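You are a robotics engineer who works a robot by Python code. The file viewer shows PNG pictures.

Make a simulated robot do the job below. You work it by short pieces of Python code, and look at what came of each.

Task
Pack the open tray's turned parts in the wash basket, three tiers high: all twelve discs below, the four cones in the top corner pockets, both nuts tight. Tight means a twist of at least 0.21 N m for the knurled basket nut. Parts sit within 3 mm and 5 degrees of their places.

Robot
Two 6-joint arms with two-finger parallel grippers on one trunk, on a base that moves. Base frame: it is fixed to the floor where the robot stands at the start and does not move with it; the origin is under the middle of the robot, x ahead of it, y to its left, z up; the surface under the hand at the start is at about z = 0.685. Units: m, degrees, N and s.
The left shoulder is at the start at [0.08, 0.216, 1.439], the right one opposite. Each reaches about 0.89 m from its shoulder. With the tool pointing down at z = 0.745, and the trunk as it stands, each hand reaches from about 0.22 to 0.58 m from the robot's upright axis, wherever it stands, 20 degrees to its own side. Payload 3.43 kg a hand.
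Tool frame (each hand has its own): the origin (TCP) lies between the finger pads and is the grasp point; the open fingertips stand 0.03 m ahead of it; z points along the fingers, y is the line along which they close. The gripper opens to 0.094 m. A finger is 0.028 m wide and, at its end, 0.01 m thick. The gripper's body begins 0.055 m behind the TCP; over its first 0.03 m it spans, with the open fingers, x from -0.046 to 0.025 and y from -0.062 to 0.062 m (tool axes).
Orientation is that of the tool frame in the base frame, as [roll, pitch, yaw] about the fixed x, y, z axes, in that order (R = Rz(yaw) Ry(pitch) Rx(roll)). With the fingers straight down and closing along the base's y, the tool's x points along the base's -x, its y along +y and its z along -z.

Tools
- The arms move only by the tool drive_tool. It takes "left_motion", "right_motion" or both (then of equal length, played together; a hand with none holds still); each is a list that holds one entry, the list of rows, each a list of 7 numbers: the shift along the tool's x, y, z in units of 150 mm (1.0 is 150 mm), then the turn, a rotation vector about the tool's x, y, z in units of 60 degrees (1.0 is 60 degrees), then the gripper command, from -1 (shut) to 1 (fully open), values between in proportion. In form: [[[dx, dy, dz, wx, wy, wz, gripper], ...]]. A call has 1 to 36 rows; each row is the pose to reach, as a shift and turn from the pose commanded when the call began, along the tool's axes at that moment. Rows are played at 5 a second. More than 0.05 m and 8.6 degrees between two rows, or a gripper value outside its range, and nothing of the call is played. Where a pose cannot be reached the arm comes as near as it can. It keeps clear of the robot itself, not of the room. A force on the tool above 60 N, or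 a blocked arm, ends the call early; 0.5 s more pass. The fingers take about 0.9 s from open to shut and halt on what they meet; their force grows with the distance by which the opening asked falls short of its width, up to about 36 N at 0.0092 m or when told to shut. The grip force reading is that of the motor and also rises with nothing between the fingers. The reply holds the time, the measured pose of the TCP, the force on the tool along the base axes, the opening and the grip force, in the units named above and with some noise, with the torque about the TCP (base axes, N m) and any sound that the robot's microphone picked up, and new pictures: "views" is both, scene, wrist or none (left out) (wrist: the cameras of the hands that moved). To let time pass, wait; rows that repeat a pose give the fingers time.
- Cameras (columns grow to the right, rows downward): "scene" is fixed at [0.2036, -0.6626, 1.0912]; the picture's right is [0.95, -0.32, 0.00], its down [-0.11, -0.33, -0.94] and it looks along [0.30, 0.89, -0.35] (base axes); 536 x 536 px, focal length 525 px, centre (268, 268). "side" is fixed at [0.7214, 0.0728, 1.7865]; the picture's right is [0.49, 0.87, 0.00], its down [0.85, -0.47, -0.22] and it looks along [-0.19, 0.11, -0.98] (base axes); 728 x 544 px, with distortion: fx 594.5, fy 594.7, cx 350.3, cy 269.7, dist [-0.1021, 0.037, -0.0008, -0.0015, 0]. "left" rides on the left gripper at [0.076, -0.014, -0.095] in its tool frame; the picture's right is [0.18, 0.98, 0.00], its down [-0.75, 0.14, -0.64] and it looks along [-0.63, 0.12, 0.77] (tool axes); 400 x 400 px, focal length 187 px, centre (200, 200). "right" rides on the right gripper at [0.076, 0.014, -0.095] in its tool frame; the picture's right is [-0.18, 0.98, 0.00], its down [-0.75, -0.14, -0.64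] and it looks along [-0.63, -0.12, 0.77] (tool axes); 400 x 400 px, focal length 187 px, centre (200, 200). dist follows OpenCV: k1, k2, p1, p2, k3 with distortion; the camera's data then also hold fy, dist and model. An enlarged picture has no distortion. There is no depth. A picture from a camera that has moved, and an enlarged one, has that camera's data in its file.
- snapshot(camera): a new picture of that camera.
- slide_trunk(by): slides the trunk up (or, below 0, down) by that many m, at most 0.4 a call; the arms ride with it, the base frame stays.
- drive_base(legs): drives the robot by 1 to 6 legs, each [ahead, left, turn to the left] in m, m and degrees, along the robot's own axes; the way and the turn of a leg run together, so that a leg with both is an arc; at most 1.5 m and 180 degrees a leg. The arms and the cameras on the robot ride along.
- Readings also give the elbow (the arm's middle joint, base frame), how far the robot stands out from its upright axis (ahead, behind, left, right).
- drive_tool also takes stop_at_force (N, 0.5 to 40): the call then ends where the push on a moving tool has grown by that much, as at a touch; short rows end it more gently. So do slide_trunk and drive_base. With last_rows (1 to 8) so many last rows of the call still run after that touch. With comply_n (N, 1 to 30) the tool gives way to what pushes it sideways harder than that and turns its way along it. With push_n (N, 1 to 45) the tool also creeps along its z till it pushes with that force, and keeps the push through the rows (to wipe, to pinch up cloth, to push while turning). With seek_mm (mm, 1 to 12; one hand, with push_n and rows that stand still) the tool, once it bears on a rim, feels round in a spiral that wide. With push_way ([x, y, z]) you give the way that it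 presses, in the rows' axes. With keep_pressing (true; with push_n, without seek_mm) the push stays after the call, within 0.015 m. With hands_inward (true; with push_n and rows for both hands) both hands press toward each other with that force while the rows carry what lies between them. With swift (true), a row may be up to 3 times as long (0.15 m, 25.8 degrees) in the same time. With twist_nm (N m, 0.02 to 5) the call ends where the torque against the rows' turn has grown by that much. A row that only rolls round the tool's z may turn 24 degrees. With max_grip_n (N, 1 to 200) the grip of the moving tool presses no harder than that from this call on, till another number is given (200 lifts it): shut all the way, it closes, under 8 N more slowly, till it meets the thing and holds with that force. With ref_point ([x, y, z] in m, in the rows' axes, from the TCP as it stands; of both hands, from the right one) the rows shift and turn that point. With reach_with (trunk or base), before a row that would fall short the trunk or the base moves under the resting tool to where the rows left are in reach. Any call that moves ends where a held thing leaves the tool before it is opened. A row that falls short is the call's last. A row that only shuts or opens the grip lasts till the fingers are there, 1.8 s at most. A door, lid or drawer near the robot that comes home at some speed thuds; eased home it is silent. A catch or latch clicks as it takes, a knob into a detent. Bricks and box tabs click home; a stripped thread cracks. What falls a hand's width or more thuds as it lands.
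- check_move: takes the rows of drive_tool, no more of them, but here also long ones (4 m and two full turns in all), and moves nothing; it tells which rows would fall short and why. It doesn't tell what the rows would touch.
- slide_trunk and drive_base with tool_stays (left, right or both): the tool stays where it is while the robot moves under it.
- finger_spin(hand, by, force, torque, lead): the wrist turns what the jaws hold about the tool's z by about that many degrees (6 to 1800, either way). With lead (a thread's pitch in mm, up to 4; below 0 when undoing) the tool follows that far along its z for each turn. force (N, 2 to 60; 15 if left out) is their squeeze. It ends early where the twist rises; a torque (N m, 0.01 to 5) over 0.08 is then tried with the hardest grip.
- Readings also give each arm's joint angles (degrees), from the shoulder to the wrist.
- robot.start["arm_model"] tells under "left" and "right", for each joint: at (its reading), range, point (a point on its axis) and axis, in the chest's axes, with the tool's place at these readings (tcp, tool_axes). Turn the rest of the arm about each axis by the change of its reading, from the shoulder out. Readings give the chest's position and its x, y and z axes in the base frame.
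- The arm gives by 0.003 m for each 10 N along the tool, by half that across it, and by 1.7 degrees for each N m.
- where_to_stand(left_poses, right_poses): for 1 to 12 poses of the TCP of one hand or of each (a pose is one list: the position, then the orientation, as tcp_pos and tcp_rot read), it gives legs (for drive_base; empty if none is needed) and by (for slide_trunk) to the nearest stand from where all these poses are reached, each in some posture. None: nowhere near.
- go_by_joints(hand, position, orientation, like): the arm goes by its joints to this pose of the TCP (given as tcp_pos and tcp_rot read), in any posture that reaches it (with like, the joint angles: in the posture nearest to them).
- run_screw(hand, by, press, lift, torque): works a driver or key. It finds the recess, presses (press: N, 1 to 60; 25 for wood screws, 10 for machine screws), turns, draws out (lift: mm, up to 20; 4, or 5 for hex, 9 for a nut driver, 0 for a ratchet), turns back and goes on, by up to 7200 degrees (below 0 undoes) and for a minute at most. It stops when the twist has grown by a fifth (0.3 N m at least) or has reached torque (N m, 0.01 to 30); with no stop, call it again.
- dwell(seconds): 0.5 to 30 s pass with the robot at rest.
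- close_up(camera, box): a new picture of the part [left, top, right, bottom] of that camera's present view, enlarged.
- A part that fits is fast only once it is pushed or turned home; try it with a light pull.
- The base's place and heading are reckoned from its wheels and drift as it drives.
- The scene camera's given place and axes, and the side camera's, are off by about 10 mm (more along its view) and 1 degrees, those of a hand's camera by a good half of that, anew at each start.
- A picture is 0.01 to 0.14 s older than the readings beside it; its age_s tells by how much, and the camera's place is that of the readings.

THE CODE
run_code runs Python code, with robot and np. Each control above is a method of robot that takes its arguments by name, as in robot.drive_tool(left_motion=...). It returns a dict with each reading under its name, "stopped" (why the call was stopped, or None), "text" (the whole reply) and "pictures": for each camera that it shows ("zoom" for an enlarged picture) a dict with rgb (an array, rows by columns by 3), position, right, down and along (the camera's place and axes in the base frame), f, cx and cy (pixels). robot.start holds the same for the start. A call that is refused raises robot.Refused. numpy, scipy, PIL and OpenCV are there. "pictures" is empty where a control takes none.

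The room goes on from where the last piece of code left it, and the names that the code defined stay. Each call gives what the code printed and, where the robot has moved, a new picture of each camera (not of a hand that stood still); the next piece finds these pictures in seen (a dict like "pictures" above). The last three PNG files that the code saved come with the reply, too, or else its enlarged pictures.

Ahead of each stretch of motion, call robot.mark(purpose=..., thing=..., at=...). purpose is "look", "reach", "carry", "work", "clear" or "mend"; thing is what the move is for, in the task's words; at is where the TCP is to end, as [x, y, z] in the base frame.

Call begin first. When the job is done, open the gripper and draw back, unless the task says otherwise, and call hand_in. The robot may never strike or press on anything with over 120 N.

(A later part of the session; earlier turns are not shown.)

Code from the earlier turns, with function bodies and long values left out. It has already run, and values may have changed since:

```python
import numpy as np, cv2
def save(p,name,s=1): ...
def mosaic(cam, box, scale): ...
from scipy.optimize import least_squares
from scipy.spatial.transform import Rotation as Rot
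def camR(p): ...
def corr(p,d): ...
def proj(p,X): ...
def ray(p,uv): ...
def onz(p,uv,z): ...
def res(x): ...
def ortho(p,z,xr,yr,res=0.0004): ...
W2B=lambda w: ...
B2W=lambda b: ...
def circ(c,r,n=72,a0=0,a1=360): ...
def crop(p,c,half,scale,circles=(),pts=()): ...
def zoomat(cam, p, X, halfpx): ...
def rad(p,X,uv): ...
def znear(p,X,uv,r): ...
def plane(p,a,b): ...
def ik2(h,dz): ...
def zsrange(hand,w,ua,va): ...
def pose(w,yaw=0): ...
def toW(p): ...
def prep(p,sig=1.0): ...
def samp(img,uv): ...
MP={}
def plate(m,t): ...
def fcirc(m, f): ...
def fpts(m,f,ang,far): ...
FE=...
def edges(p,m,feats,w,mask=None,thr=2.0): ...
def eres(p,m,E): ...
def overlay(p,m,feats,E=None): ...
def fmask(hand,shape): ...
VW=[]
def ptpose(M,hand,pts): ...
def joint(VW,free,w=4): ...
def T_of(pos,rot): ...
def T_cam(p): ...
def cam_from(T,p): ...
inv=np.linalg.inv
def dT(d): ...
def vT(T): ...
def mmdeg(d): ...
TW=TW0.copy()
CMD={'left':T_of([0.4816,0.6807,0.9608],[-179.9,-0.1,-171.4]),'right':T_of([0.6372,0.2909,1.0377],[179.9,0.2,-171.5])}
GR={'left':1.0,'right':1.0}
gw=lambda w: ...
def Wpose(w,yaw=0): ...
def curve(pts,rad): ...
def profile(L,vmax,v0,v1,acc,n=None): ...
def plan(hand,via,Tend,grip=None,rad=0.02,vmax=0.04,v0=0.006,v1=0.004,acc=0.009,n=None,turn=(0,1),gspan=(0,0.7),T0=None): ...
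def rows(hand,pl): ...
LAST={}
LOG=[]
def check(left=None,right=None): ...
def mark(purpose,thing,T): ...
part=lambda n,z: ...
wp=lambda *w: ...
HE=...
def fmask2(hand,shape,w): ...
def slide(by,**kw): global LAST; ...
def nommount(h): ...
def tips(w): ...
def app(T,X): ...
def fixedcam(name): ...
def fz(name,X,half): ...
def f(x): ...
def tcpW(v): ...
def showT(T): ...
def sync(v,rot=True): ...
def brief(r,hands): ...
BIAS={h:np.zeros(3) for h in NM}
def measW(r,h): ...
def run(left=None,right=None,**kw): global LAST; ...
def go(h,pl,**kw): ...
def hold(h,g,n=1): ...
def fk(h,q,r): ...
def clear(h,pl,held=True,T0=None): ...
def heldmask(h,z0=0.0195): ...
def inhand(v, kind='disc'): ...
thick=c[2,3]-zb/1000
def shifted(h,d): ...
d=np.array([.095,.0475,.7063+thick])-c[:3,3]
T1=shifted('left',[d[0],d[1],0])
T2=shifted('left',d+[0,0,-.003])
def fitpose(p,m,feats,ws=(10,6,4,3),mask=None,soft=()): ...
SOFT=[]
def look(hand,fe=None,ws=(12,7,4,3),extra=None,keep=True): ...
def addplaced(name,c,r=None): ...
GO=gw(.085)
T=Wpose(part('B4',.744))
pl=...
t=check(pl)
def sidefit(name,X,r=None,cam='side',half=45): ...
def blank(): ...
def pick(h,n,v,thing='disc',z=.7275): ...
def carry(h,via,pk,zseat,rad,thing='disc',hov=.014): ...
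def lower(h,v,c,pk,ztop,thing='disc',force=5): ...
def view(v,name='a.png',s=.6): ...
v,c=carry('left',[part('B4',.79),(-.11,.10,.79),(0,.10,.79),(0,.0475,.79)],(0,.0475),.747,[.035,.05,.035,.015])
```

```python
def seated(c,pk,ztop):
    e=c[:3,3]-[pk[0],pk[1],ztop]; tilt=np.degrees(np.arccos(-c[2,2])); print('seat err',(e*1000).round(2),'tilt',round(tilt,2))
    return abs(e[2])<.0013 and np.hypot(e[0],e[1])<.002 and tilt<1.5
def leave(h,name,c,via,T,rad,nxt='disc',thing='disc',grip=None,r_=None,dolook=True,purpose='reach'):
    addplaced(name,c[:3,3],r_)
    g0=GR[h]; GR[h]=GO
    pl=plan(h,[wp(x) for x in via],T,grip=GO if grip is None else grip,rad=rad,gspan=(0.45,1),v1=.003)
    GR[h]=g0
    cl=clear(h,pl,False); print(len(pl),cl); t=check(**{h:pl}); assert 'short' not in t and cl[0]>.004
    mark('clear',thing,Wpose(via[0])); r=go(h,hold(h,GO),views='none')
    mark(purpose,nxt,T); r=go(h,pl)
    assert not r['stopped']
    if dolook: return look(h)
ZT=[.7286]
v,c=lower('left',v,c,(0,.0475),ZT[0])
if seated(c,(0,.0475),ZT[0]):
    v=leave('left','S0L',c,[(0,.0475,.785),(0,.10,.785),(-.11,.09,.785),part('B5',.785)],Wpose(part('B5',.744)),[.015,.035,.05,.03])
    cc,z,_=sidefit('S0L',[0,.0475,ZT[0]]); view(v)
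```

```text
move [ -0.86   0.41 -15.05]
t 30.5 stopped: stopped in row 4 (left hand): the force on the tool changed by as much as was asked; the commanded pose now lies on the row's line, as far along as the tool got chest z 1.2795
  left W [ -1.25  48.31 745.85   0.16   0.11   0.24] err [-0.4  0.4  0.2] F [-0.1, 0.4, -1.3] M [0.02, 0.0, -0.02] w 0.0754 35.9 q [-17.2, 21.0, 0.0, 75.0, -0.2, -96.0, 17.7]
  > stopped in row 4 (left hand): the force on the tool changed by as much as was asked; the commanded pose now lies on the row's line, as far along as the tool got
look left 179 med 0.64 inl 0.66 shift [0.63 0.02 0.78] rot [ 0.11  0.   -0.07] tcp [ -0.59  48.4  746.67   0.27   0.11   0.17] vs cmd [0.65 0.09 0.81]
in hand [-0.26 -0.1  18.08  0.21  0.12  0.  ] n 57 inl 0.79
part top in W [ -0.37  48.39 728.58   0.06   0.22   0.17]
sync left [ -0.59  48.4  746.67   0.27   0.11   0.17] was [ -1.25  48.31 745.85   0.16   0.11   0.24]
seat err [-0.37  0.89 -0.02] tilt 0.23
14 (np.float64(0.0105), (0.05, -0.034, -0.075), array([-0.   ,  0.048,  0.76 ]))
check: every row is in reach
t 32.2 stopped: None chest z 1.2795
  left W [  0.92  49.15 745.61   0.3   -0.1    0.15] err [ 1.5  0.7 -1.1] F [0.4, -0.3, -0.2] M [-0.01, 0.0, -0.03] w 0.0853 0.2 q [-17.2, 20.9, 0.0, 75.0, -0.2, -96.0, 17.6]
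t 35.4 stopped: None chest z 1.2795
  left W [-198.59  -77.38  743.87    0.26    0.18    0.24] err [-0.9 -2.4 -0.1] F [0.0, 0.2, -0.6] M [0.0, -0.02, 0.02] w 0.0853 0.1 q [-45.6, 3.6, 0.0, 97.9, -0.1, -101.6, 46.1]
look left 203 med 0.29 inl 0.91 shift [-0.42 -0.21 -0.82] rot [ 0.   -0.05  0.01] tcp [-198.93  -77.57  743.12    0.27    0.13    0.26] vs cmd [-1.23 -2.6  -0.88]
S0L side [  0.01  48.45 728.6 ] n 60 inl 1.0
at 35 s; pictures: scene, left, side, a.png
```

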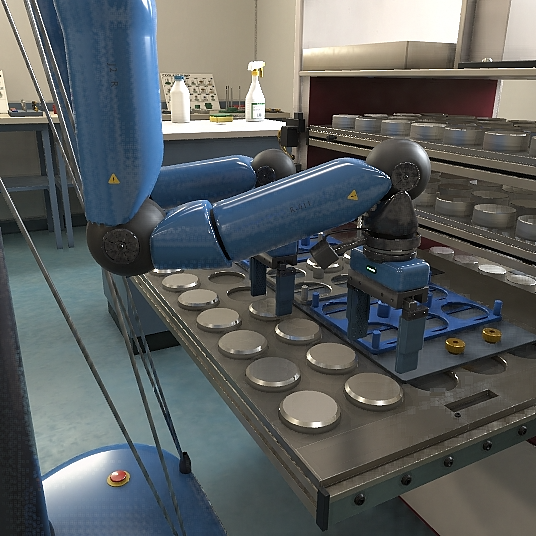

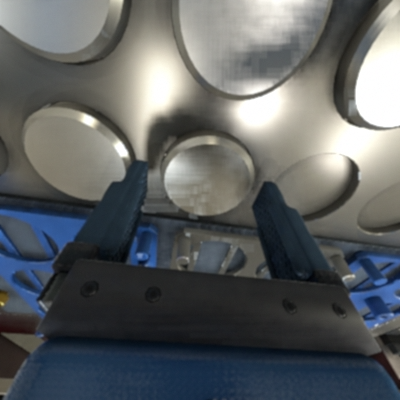

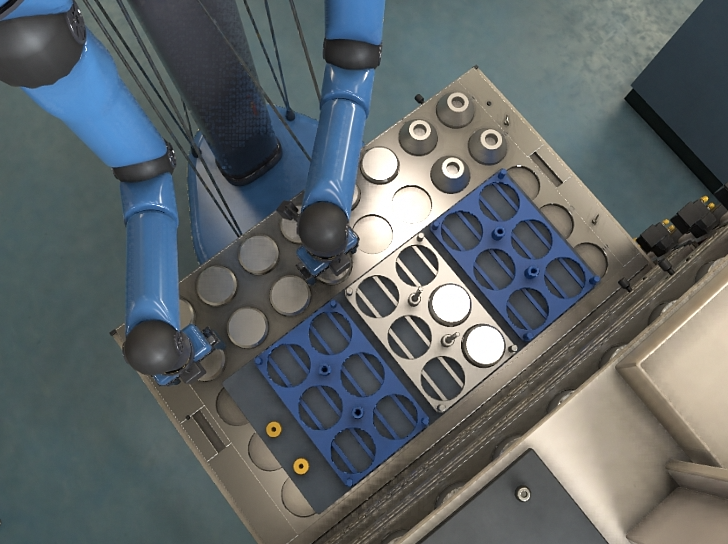

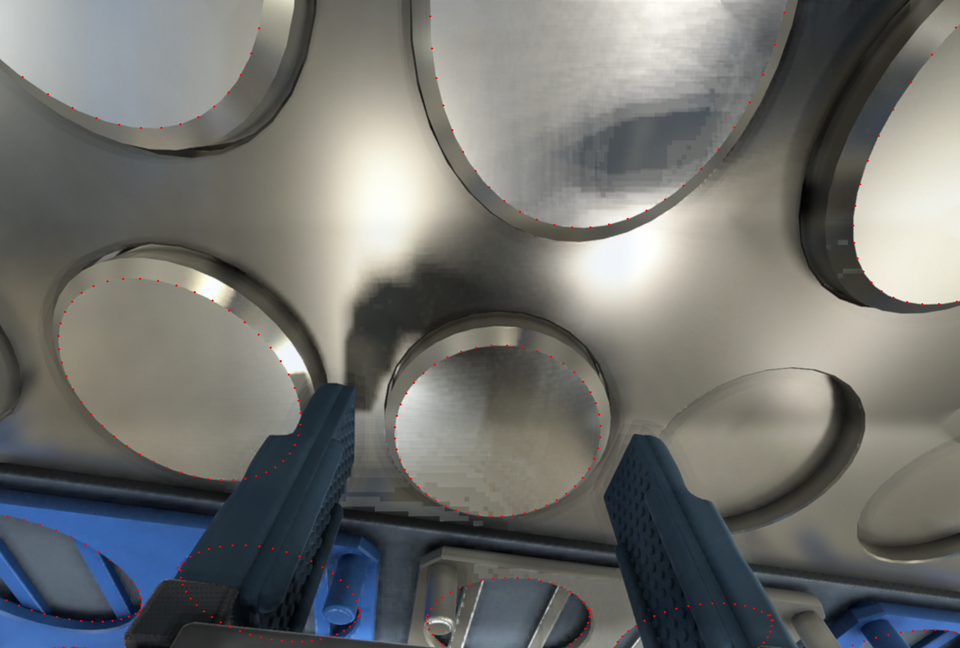

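```python
def pick(h,n,v,thing='disc',z=.7278):
    sync(v,rot=True)
    T=Wpose(part(n,z)); mark('reach',thing,T)
    pl=plan(h,[],T,vmax=.008,v0=.005,v1=.003)
    r=go(h,pl+[(T,-1)],views='wrist')
    FE.remove((thing,n))
    assert not r['stopped'] and .072<r[h+'_width']<.078
def lower(h,v,c,pk,ztop,thing='disc',force=5):
    d=np.array([pk[0],pk[1],ztop])-c[:3,3]; print('move',(d*1000).round(2))
    d[:2]*=np.where(np.abs(d[:2])>.0003,.75,0)
    T1=shifted(h,[d[0],d[1],-.003]); T2=shifted(h,d+[0,0,.0002])
    r=go(h,plan(h,[T1[:3,3]],T2,rad=.002,vmax=.004,v0=.003,v1=.002),stop_at_force=force)
    v=look(h,extra=heldmask(h,.0185 if thing=='disc' else -.005)); c=inhand(v,thing)
    if r['stopped']:
        Tw=inv(TW)@T2; Tw[2,3]=tcpW(v)[2,3]; CMD[h]=TW@Tw
    return v,c
pick('left','B5',v)
pk=(-.095,.0475)
v,c=carry('left',[part('B5',.79),(*pk,.79)],pk,.747,[.035,.02])
if np.hypot(*(c[:2,3]-pk))<.004:
    v,c=lower('left',v,c,pk,ZT[0]); print(seated(c,pk,ZT[0]))
view(v)
```

```text
sync left [-198.93  -77.57  743.12    0.27    0.13    0.26] was [-197.7   -74.96  744.      0.      0.      0.  ]
t 37.4 stopped: None chest z 1.2795
  left W [-196.98  -73.97  729.34   -0.11   -0.29    0.23] err [0.7 1.  1.5] F [0.4, -0.8, 0.6] M [0.01, 0.02, 0.01] w 0.0748 35.6 q [-45.0, 3.0, 0.0, 96.0, -0.2, -98.7, 45.5]
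11 (np.float64(0.015), (-0.046, -0.024, -0.055), array([-0.102,  0.039,  0.787]))
check: every row is in reach
t 40.0 stopped: None chest z 1.2795
  left W [-93.58  52.06 758.6   -0.08  -0.26   0.16] err [ 1.4  4.6 -2.4] F [0.1, -0.5, -2.2] M [0.01, -0.04, 0.06] w 0.0748 35.7 q [-20.8, 6.3, 0.0, 97.6, -0.1, -103.5, 21.3]
look left 155 med 0.5 inl 0.74 shift [ 0.34 -1.07  1.06] rot [0.08 0.05 0.1 ] tcp [-93.34  51.25 759.62  -0.    -0.22   0.26] vs cmd [ 1.66  3.75 -1.38]
in hand [ 0.61 -0.13 20.42  0.    0.42  0.  ] n 57 inl 0.96
part top in W [-93.87  51.12 739.2   -0.01   0.2    0.26]
move [ -1.13  -3.62 -10.6 ]
t 41.1 stopped: None chest z 1.2795
  left W [-94.13  46.16 750.55  -0.04  -0.29   0.09] err [ 1.7  1.4 -0. ] F [0.1, -1.1, -3.0] M [-0.02, 0.04, 0.01] w 0.0748 36.0 q [-21.6, 6.2, 0.0, 95.9, -0.1, -101.8, 22.1]
look left 134 med 0.42 inl 0.75 shift [-0.43 -0.45 -0.16] rot [0.08 0.06 0.15] tcp [-94.7   46.03 750.33   0.04  -0.23   0.24] vs cmd [ 1.15  1.25 -0.27]
in hand [ 0.58 -0.12 20.42 -0.    0.33  0.  ] n 53 inl 0.81
part top in W [-95.2   45.93 729.91   0.04   0.1    0.24]
seat err [-0.2  -1.57  1.31] tilt 0.1
False
at 41 s; pictures: scene, left, side, a.png
```

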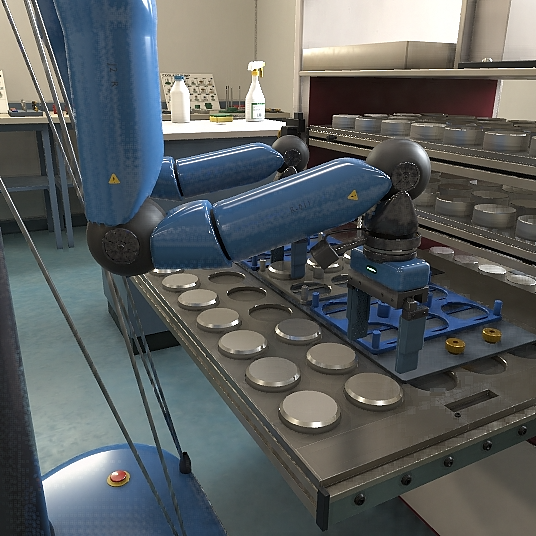

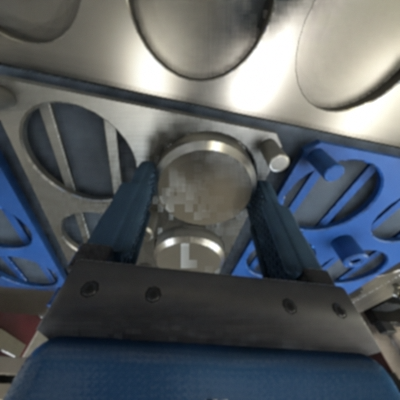

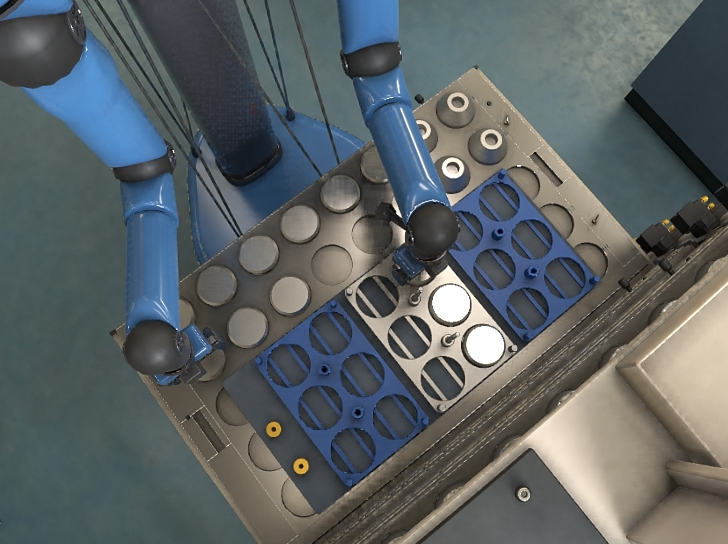

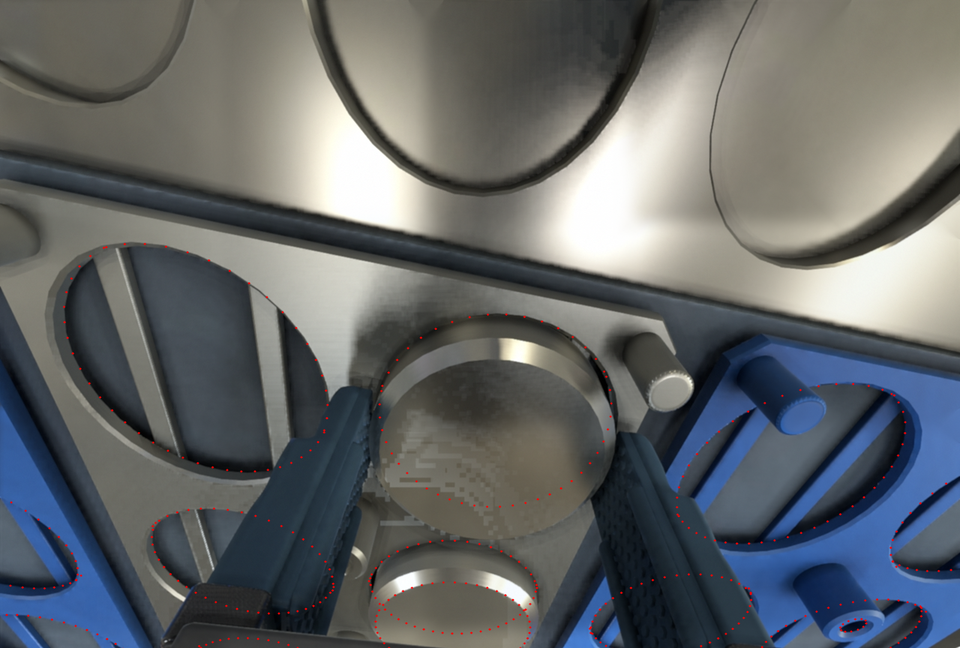

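```python
def nudge(h,v,gain,rgain=.5,zgain=None):
    Tw=inv(TW)@CMD[h]; Tm=tcpW(v); d=Tm[:3,3]-Tw[:3,3]
    Tw[:3,3]+=d*np.array([gain,gain,gain if zgain is None else zgain])
    Tw[:3,:3]=Rot.from_rotvec(rgain*Rot.from_matrix(Tm[:3,:3]@Tw[:3,:3].T).as_rotvec()).as_matrix()@Tw[:3,:3]
    CMD[h]=TW@Tw
def leave(h,name,c,via,T,rad,nxt='disc',thing='disc',grip=None,r_=None,dolook=True,purpose='reach',pre=None):
    cc=c[:3,3].copy()
    if pre is not None: cc+=pre
    addplaced(name,cc,r_)
    g0=GR[h]; GR[h]=GO
    pl=plan(h,[wp(x) for x in via],T,grip=GO if grip is None else grip,rad=rad,gspan=(0.45,1),v1=.003)
    GR[h]=g0
    cl=clear(h,pl,False); print(len(pl),cl); t=check(**{h:pl}); assert 'short' not in t and cl[0]>.004
    if pre is not None:
        T1=shifted(h,pre); go(h,[(T1,-1)],views='none')
    mark('clear',thing,Wpose(via[0])); r=go(h,hold(h,GO),views='none')
    pl=plan(h,[wp(x) for x in via],T,grip=GO if grip is None else grip,rad=rad,gspan=(0.45,1),v1=.003)
    mark(purpose,nxt,T); r=go(h,pl)
    assert not r['stopped']
    if dolook: return look(h)
Tw=inv(TW)@CMD['left']; Tw[:3,3]+=np.array([1.0,1.8,-.3])/1000; CMD['left']=TW@Tw
nudge('left',v,0,.4)
vl=leave('left','S-1L',c,[(*pk,.787),part('A3',.787)],Wpose(part('A3',.775)),[.015,.02],pre=np.array([0,.0004,-.0013]))
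cc,z,_=sidefit('S-1L',[*pk,ZT[0]]); 
vr=look('right'); view(vr)
```

```text
10 (np.float64(0.0184), (-0.025, -0.062, -0.055), array([-0.095,  0.047,  0.75 ]))
check: every row is in reach
t 41.6 stopped: None chest z 1.2795
  left W [-93.11  46.49 747.92  -0.1   -0.4    0.15] err [ 1.7 -0.5 -1.1] F [-0.4, 0.2, -2.8] M [0.01, -0.01, 0.0] w 0.0748 35.8 q [-21.6, 6.3, 0.0, 95.7, -0.1, -101.6, 22.0]
t 42.5 stopped: None chest z 1.2796
  left W [-92.9   44.64 750.22  -0.1   -0.4    0.15] err [ 2.  -2.4  1.2] F [0.4, -0.1, 0.6] M [-0.03, 0.01, -0.02] w 0.0849 0.1 q [-21.5, 6.2, 0.0, 95.8, 0.0, -101.7, 22.0]
t 45.6 stopped: None chest z 1.2795
  left W [-295.52  121.49  773.57   -0.06   -0.31   -0.3 ] err [ 2.2  0.6 -1.4] F [-1.0, 0.3, 0.0] M [-0.03, 0.03, -0.02] w 0.0849 0.1 q [-23.3, -28.0, 0.0, 131.0, 0.0, -102.6, 23.2]
look left 175 med 0.21 inl 0.99 shift [-0.21 -0.3   0.12] rot [0.   0.02 0.02] tcp [-295.76  121.22  773.67   -0.06   -0.29   -0.28] vs cmd [ 1.91  0.34 -1.33]
S-1L side [-95.45  46.41 728.6 ] n 60 inl 1.0
look right 133 med 0.22 inl 0.99 shift [ 0.25 -0.72  0.67] rot [-0.13  0.04  0.12] tcp [-193.9  -370.41  788.14   -0.01   -0.09    0.28] vs cmd [-0.14 -0.06 -0.72]
at 46 s; pictures: scene, left, side, a.png
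```

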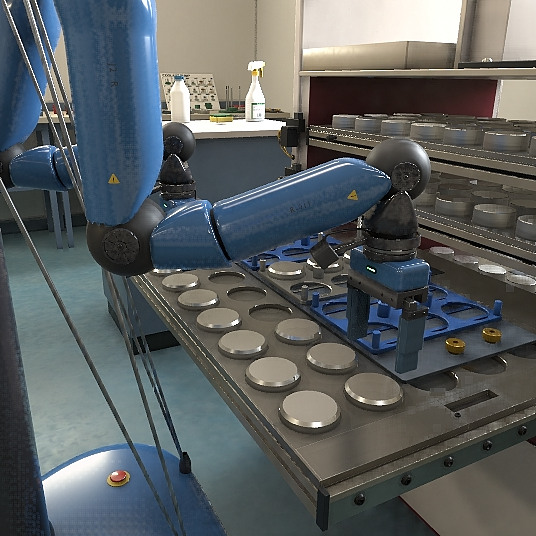

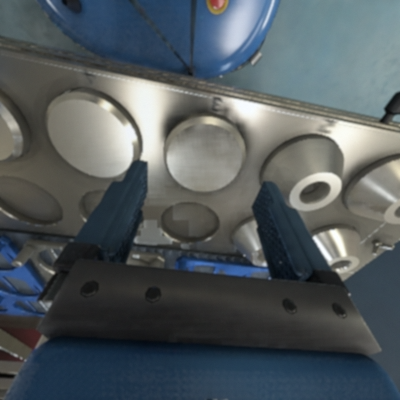

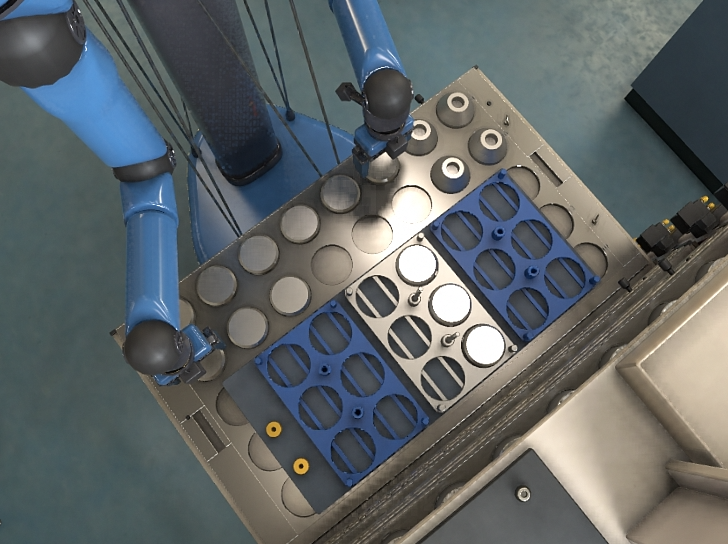

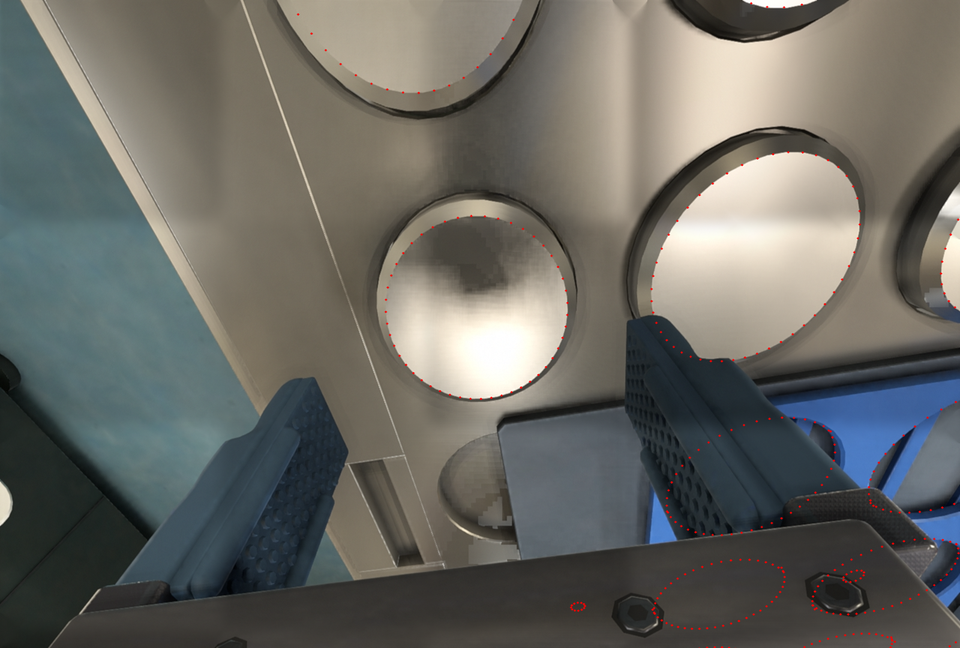

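```python
BIAS['right']=np.array([.3,.7,-.5])/1000
def pick(h,n,v,thing='disc',z=.7277,gain=.5):
    nudge(h,v,gain,.5,.7)
    T=Wpose(part(n,z)); mark('reach',thing,T)
    high=(inv(TW)@CMD[h])[2,3]>z+.03
    pl=plan(h,[wp(part(n,z+.025))] if high else [],T,vmax=.018 if high else .008,v0=.005,v1=.003,acc=.005)
    r=go(h,pl+[(T,-1)],views='wrist')
    FE.remove((thing,n))
    assert not r['stopped'] and .072<r[h+'_width']<.078
def carry(h,via,pk,zseat,rad,thing='disc',hov=.012):
    T=Wpose([pk[0],pk[1],zseat+hov])
    pl=plan(h,[wp(x) for x in via],T,rad=rad,v0=.004,v1=.0015,acc=.006)
    cl=clear(h,pl); print(len(pl),cl); t=check(**{h:pl})
    assert 'short' not in t and cl[0]>.004
    mark('carry',thing,Wpose([pk[0],pk[1],zseat]))
    r=go(h,pl)
    v=look(h,extra=heldmask(h,.0185 if thing=='disc' else -.005)); c=inhand(v,thing); return v,c
def lower(h,v,c,pk,ztop,thing='disc',force=5,gain=.55):
    d=np.array([pk[0],pk[1],ztop])-c[:3,3]; print('move',(d*1000).round(2))
    off=c[:2,3]-tcpW(v)[:2,3]; terr=tcpW(v)[:2,3]-(inv(TW)@CMD[h])[:2,3]
    d[:2]=-off-gain*terr+(np.array(pk)-(inv(TW)@CMD[h])[:2,3])
    d[2]+=.3*(tcpW(v)[2,3]-(inv(TW)@CMD[h])[2,3])
    T1=shifted(h,[d[0],d[1],-.002]); T2=shifted(h,d+[0,0,-.0002])
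    r=go(h,plan(h,[T1[:3,3]],T2,rad=.002,vmax=.004,v0=.003,v1=.002),stop_at_force=force)
    v=look(h,extra=heldmask(h,.0185 if thing=='disc' else -.005)); c=inhand(v,thing)
    if r['stopped']:
        Tw=inv(TW)@T2; Tw[2,3]=tcpW(v)[2,3]; CMD[h]=TW@Tw
    nudge(h,v,.4,.2)
    return v,c
pick('right','B8',vr,gain=1)
pk=(.095,-.0475)
v,c=carry('right',[part('B8',.79),(.095,-.115,.79),(*pk,.79)],pk,.747,[.035,.045,.018])
view(v)
```

```text
t 48.5 stopped: None chest z 1.2795
  right W [-197.31 -367.56  726.66    0.     -0.05   -0.12] err [ 0.5  1.3 -1. ] F [-0.5, -0.5, 0.7] M [-0.01, -0.02, -0.03] w 0.0748 35.8 q [25.6, -9.6, 0.0, 109.0, -0.1, -99.4, -25.9]
19 (np.float64(0.0097), (0.05, -0.006, -0.075), array([ 0.095, -0.047,  0.759]))
check: every row is in reach
t 52.8 stopped: None chest z 1.2795
  right W [ 97.38 -46.53 756.86   0.12   0.    -0.07] err [ 2.4  1.  -2.1] F [0.5, -0.5, -2.9] M [0.05, 0.01, 0.03] w 0.0748 35.9 q [-19.2, 45.5, 0.0, 34.7, -0.1, -80.3, 18.9]
look right 134 med 0.61 inl 0.68 shift [-1.88 -0.61  0.72] rot [-0.14 -0.02  0.12] tcp [ 95.56 -47.23 757.63  -0.03  -0.01   0.05] vs cmd [ 0.56  0.27 -1.37]
in hand [-0.48  0.04 19.14 -0.08 -0.17  0.  ] n 58 inl 0.93
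part top in W [ 96.04 -47.19 738.49   0.05  -0.18   0.05]
at 53 s; pictures: scene, right, side, a.png
```

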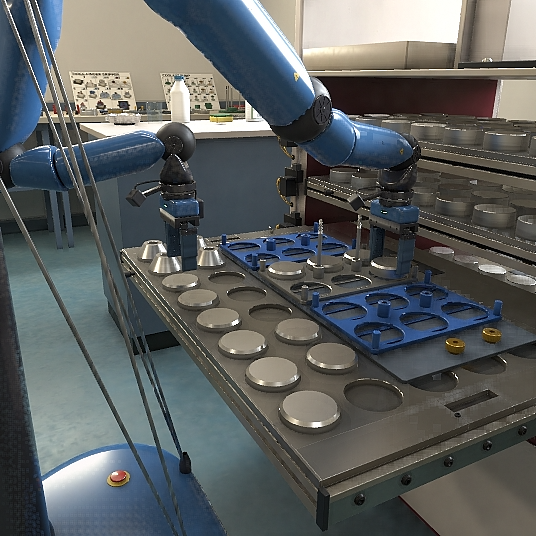

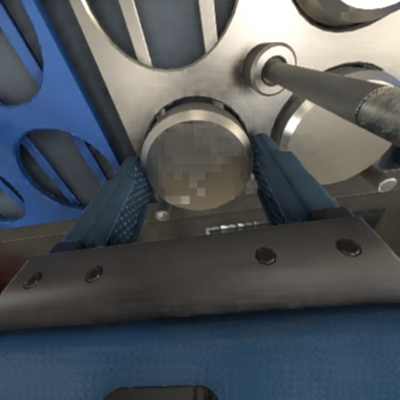

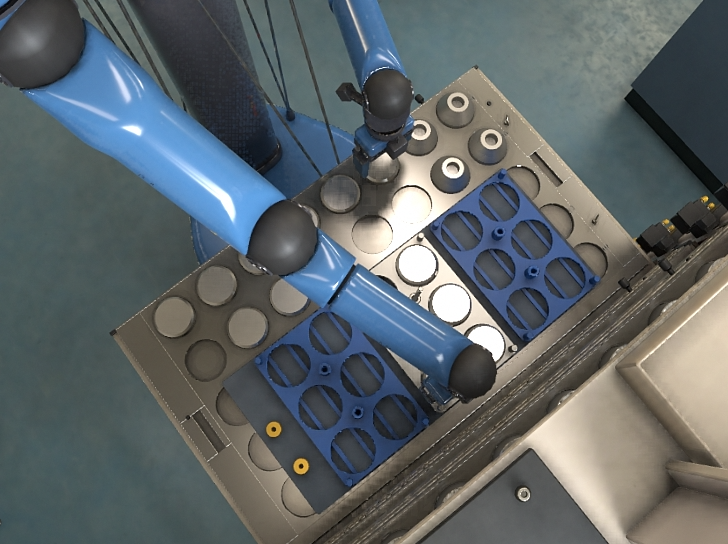

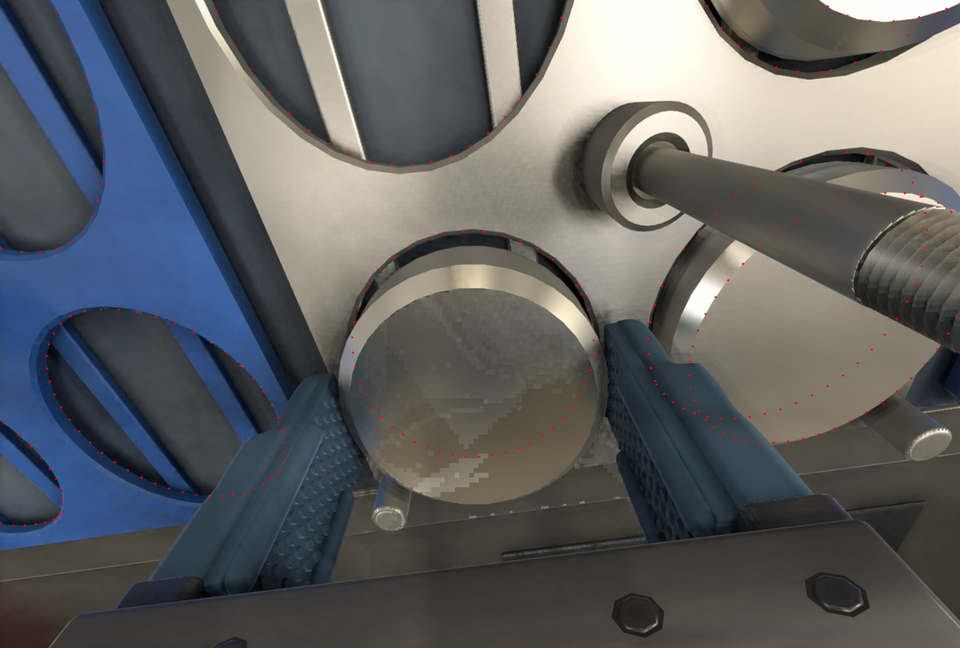

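```python
v,c=lower('right',v,c,pk,ZT[0])
if seated(c,pk,ZT[0]):
    v=leave('right','S1R',c,[(*pk,.785),(.095,-.11,.785),part('B7',.785)],Wpose(part('B7',.744)),[.015,.04,.03])
    cc,z,_=sidefit('S1R',[*pk,ZT[0]])
view(v)
```

```text
move [-1.04 -0.31 -9.89]
t 53.7 stopped: None chest z 1.2795
  right W [ 95.06 -48.88 746.95  -0.01   0.1   -0.1 ] err [ 0.9 -1.2 -1.5] F [1.5, 0.4, -3.4] M [0.05, 0.04, -0.01] w 0.0748 36.0 q [-19.1, 46.2, 0.0, 31.6, -0.1, -77.9, 18.9]
look right 113 med 0.54 inl 0.69 shift [-0.77  0.67  0.8 ] rot [-0.06 -0.01  0.14] tcp [ 94.34 -48.15 747.78  -0.07   0.09   0.04] vs cmd [ 0.13 -0.47 -0.72]
in hand [-0.47  0.06 19.12 -0.07 -0.19  0.  ] n 59 inl 0.92
part top in W [ 94.78 -48.12 728.66  -0.    -0.1    0.04]
seat err [-0.22 -0.62  0.06] tilt 0.1
15 (np.float64(0.0101), (0.05, -0.006, -0.075), array([ 0.094, -0.048,  0.758]))
check: every row is in reach
t 54.5 stopped: None chest z 1.2795
  right W [ 94.93 -48.37 747.44   0.     0.1   -0.25] err [ 0.7 -0.5 -0.8] F [-0.4, -0.4, 0.3] M [0.01, -0.02, 0.01] w 0.0847 0.0 q [-19.1, 46.5, 0.0, 31.0, -0.1, -77.6, 18.9]
t 57.9 stopped: None chest z 1.2795
  right W [-197.44 -269.65  744.49    0.04    0.06   -0.12] err [-0.1  1.1  0.5] F [-0.5, -0.3, 0.7] M [-0.01, -0.03, 0.0] w 0.0847 0.1 q [6.5, -13.6, 0.0, 115.7, -0.1, -102.2, -6.8]
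look right 125 med 0.21 inl 0.98 shift [ 0.43 -0.59  0.29] rot [-0.1   0.01  0.08] tcp [-197.   -270.31  744.8    -0.07    0.07   -0.04] vs cmd [0.29 0.45 0.8 ]
S1R side [ 95.07 -48.12 728.6 ] n 60 inl 1.0
at 58 s; pictures: scene, right, side, a.png
```

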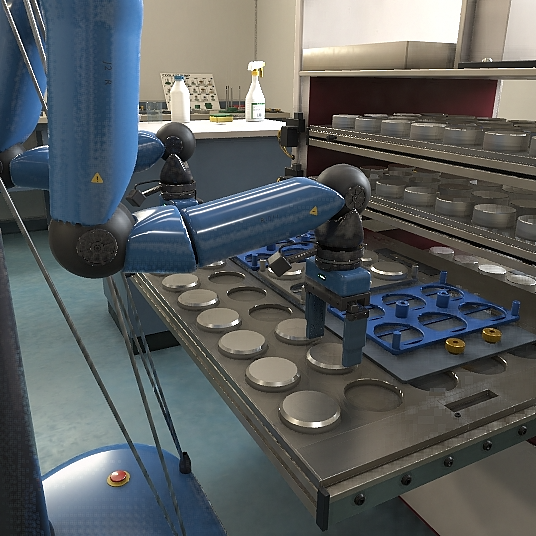

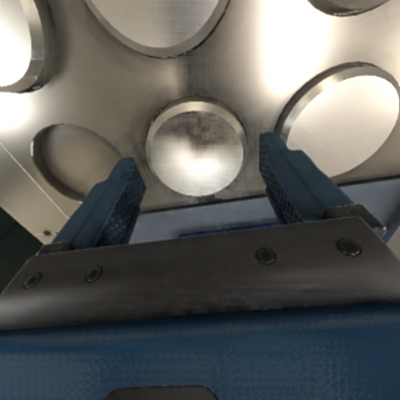

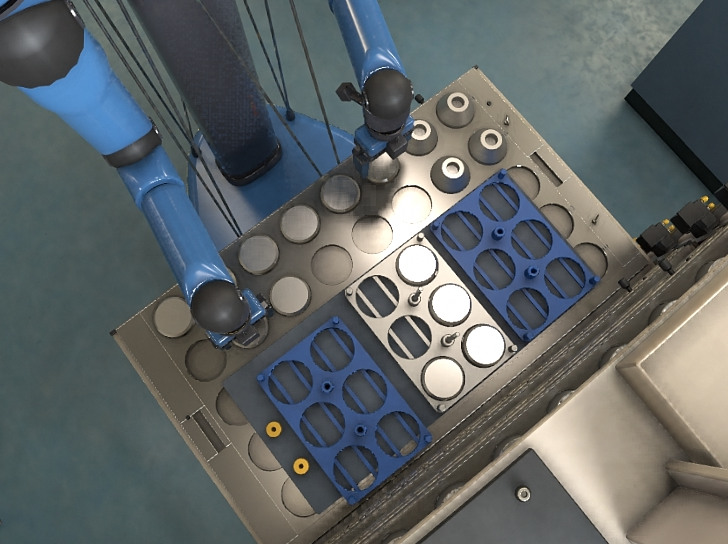

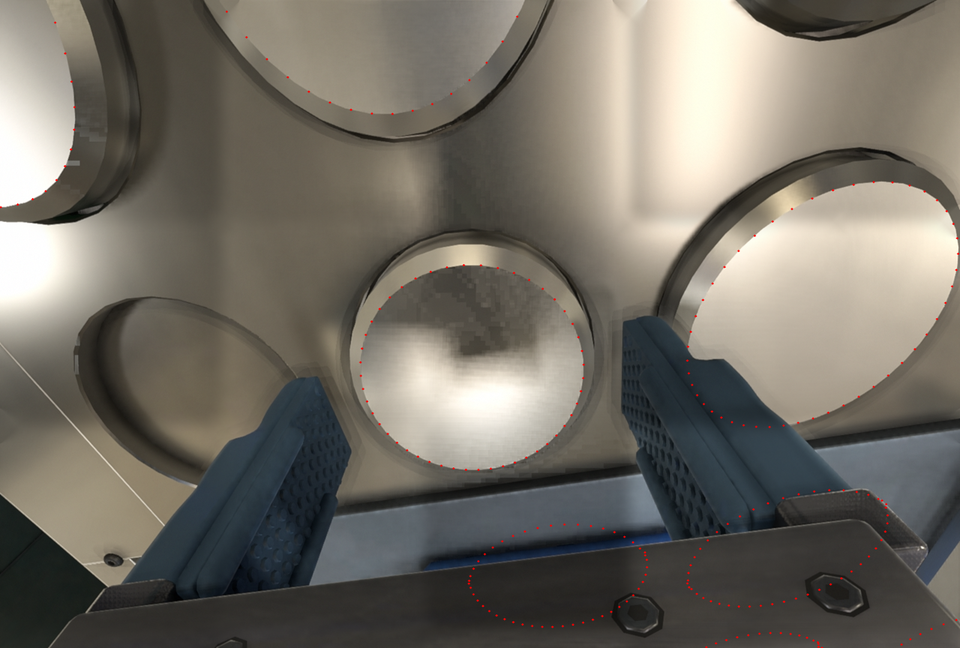

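```python
for r in LOG[-4:]: print(r['time'],[l for l in r['text'].split('\n') if not l.startswith(('left_','right_','trunk','robot x','stands','chest','time'))], list(r['pictures']))
z=fz('side',[0.02,-.2,.71],110); z2=fz('scene',[0.02,-.2,.71],130)
fr=[f for f in FE if f[0] in('pock','hole') and f[1]=='R']
save(overlay(z,MP,fr),'a.png',1.5); save(overlay(z2,MP,fr),'b.png',2)
save(np.hstack([cv2.resize(overlay(VW[i]['p'],MP,fr),None,fx=.55,fy=.55,interpolation=cv2.INTER_AREA) for i in (-3,-2)]),'c.png')
```

```text
52.8 ["right joints allow a turn about the tool's z of: [150.0, -190.0]"] ['right']
53.7 ["right joints allow a turn about the tool's z of: [150.0, -190.0]"] ['right']
54.5 ["right joints allow a turn about the tool's z of: [150.0, -190.0]"] []
57.9 ["right joints allow a turn about the tool's z of: [180.0, -160.0]"] ['right']
at 58 s; pictures: a.png, b.png, c.png
```

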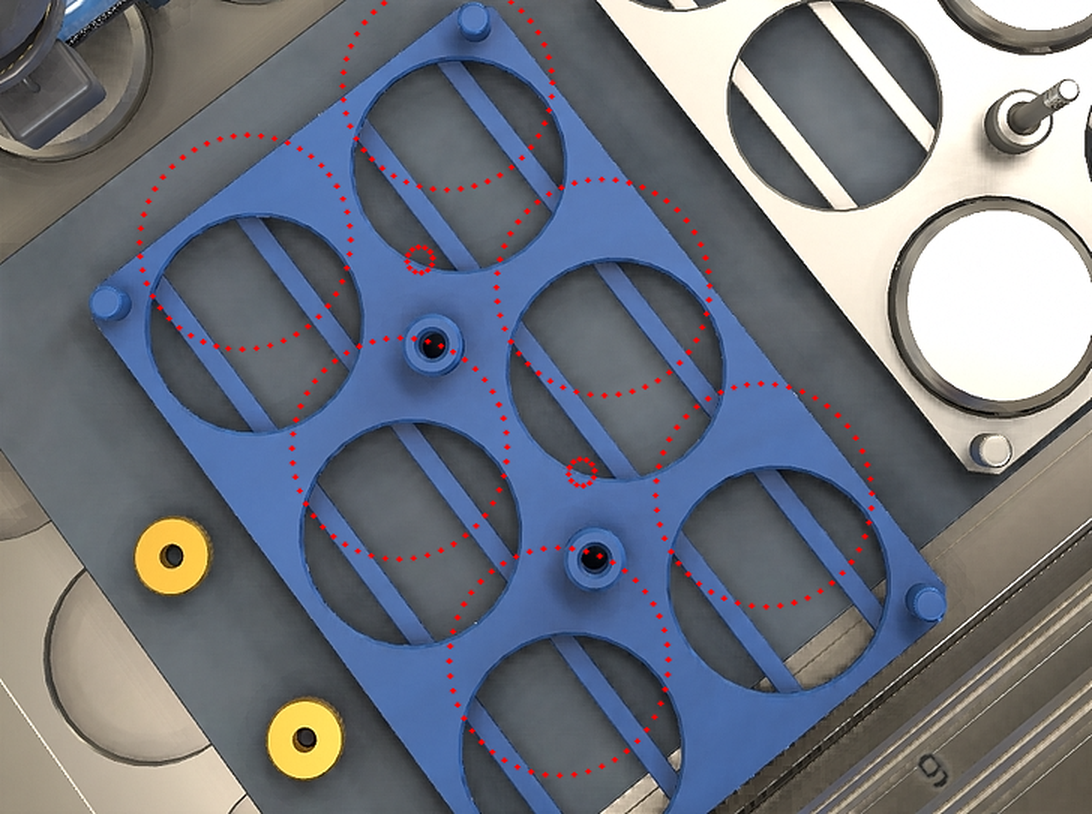

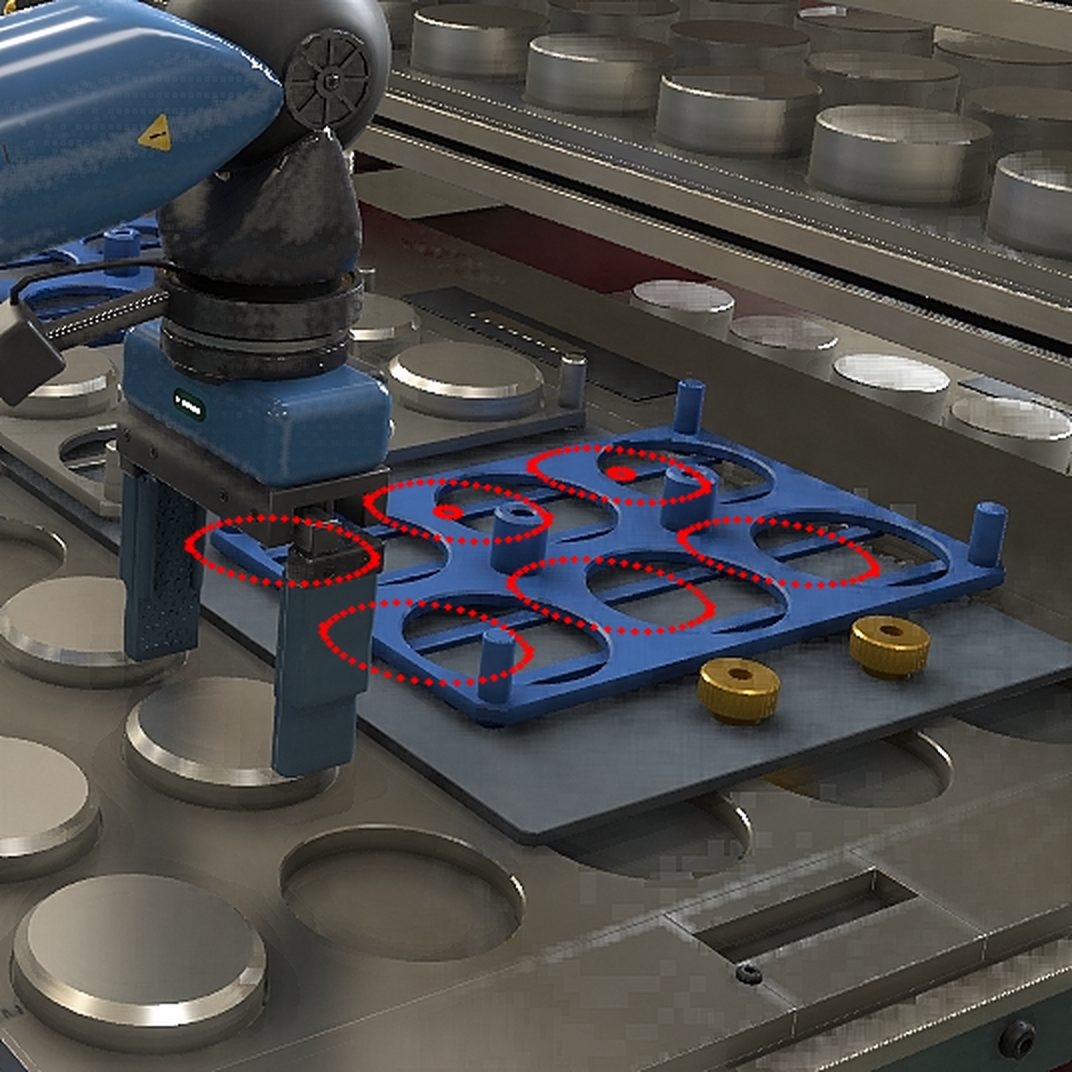

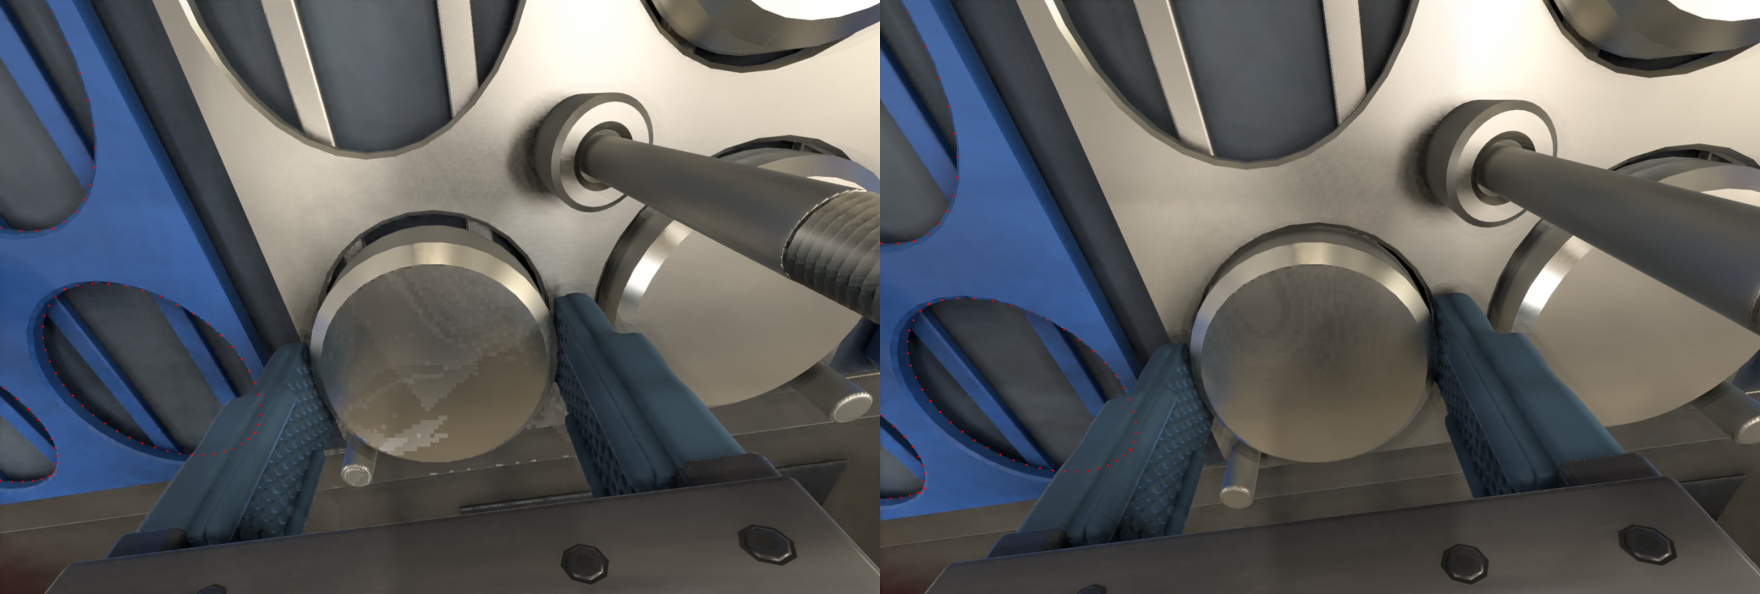

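```python
TF=[('pock','T',i,j) for i in (-1,0,1) for j in (-1,1)]+[('hole','T',i) for i in (-1,1)]
def tierfit(cams,x0,ws=(14,8,4,3),masks=None,feats=TF):
    # pose of a tier: rotation about its plate centre (z=0.712 when lying on the mat)
    m=dict(MP,Tu=0.,Tv=0.,Ta=0.); piv=dT([0,0,.712,0,0,0]); x=np.array(x0,float)
    TT=lambda x: piv@dT(x)@inv(piv)
    masks=masks or [None]*len(cams)
    for w in ws:
        Es=[edges(cam_from(inv(TT(x))@T_cam(p),p),m,feats,w,mk,thr=1.5) for p,mk in zip(cams,masks)]
        s=least_squares(lambda d:np.concatenate([eres(cam_from(inv(TT(d))@T_cam(p),p),m,E) for p,E in zip(cams,Es) if E]),x,loss='cauchy',f_scale=max(w/5,.6),x_scale=1e-3); x=s.x
    print('tier',mmdeg(x),'n',len(s.fun),'inl',(np.abs(s.fun)<1).mean().round(2),'med',np.median(np.abs(s.fun)).round(2))
    return x,TT(x),[overlay(cam_from(inv(TT(x))@T_cam(p),p),m,feats) for p in cams]
def fmos(name,X,half,scale=4):
    c=fixedcam(name); uv=proj(c,X); H,W=c['rgb'].shape[:2]
    M=mosaic(name,[max(0,int(uv[0]-half[0])),max(0,int(uv[1]-half[1])),min(W,int(uv[0]+half[0])),min(H,int(uv[1]+half[1]))],scale)
    return prep(cam_from(T_cam(c),M))
cs=[fmos('side',[.03,-.218,.71],(100,105)),fmos('scene',[.03,-.218,.71],(115,45))]
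x,Tt,ims=tierfit(cs,[.0275,-.218,0,0,0,0])
save(ims[0],'a.png');save(ims[1],'b.png')
for n in ['A4','A5','A6','A8','B6']: sidefit(n,part(n,MP['zd'])); print('   model',(part(n,0)*1000).round(2))
x2,_,_=tierfit([fmos('side',[0,.205,.71],(100,100))],[0,.205,0,0,0,0])
```

```text
tier [  27.03 -219.75   -0.09    0.01    0.01    0.02] n 733 inl 0.94 med 0.35
A4 side [-297.41   23.09  708.4 ] n 54 inl 0.94
   model [-297.32   23.11    0.  ]
A5 side [-297.1   -75.06  708.4 ] n 60 inl 1.0
   model [-297.11  -75.03    0.  ]
A6 side [-297.91 -172.6   708.4 ] n 59 inl 1.0
   model [-297.82 -172.62    0.  ]
A8 side [-297.91 -368.95  708.4 ] n 54 inl 0.96
   model [-297.87 -368.91    0.  ]
B6 side [-197.38 -172.71  708.4 ] n 60 inl 1.0
   model [-197.36 -172.71    0.  ]
tier [  0.65 205.51  -0.83  -0.03   0.14  -0.  ] n 387 inl 0.87 med 0.33
at 58 s; pictures: a.png, b.png
```

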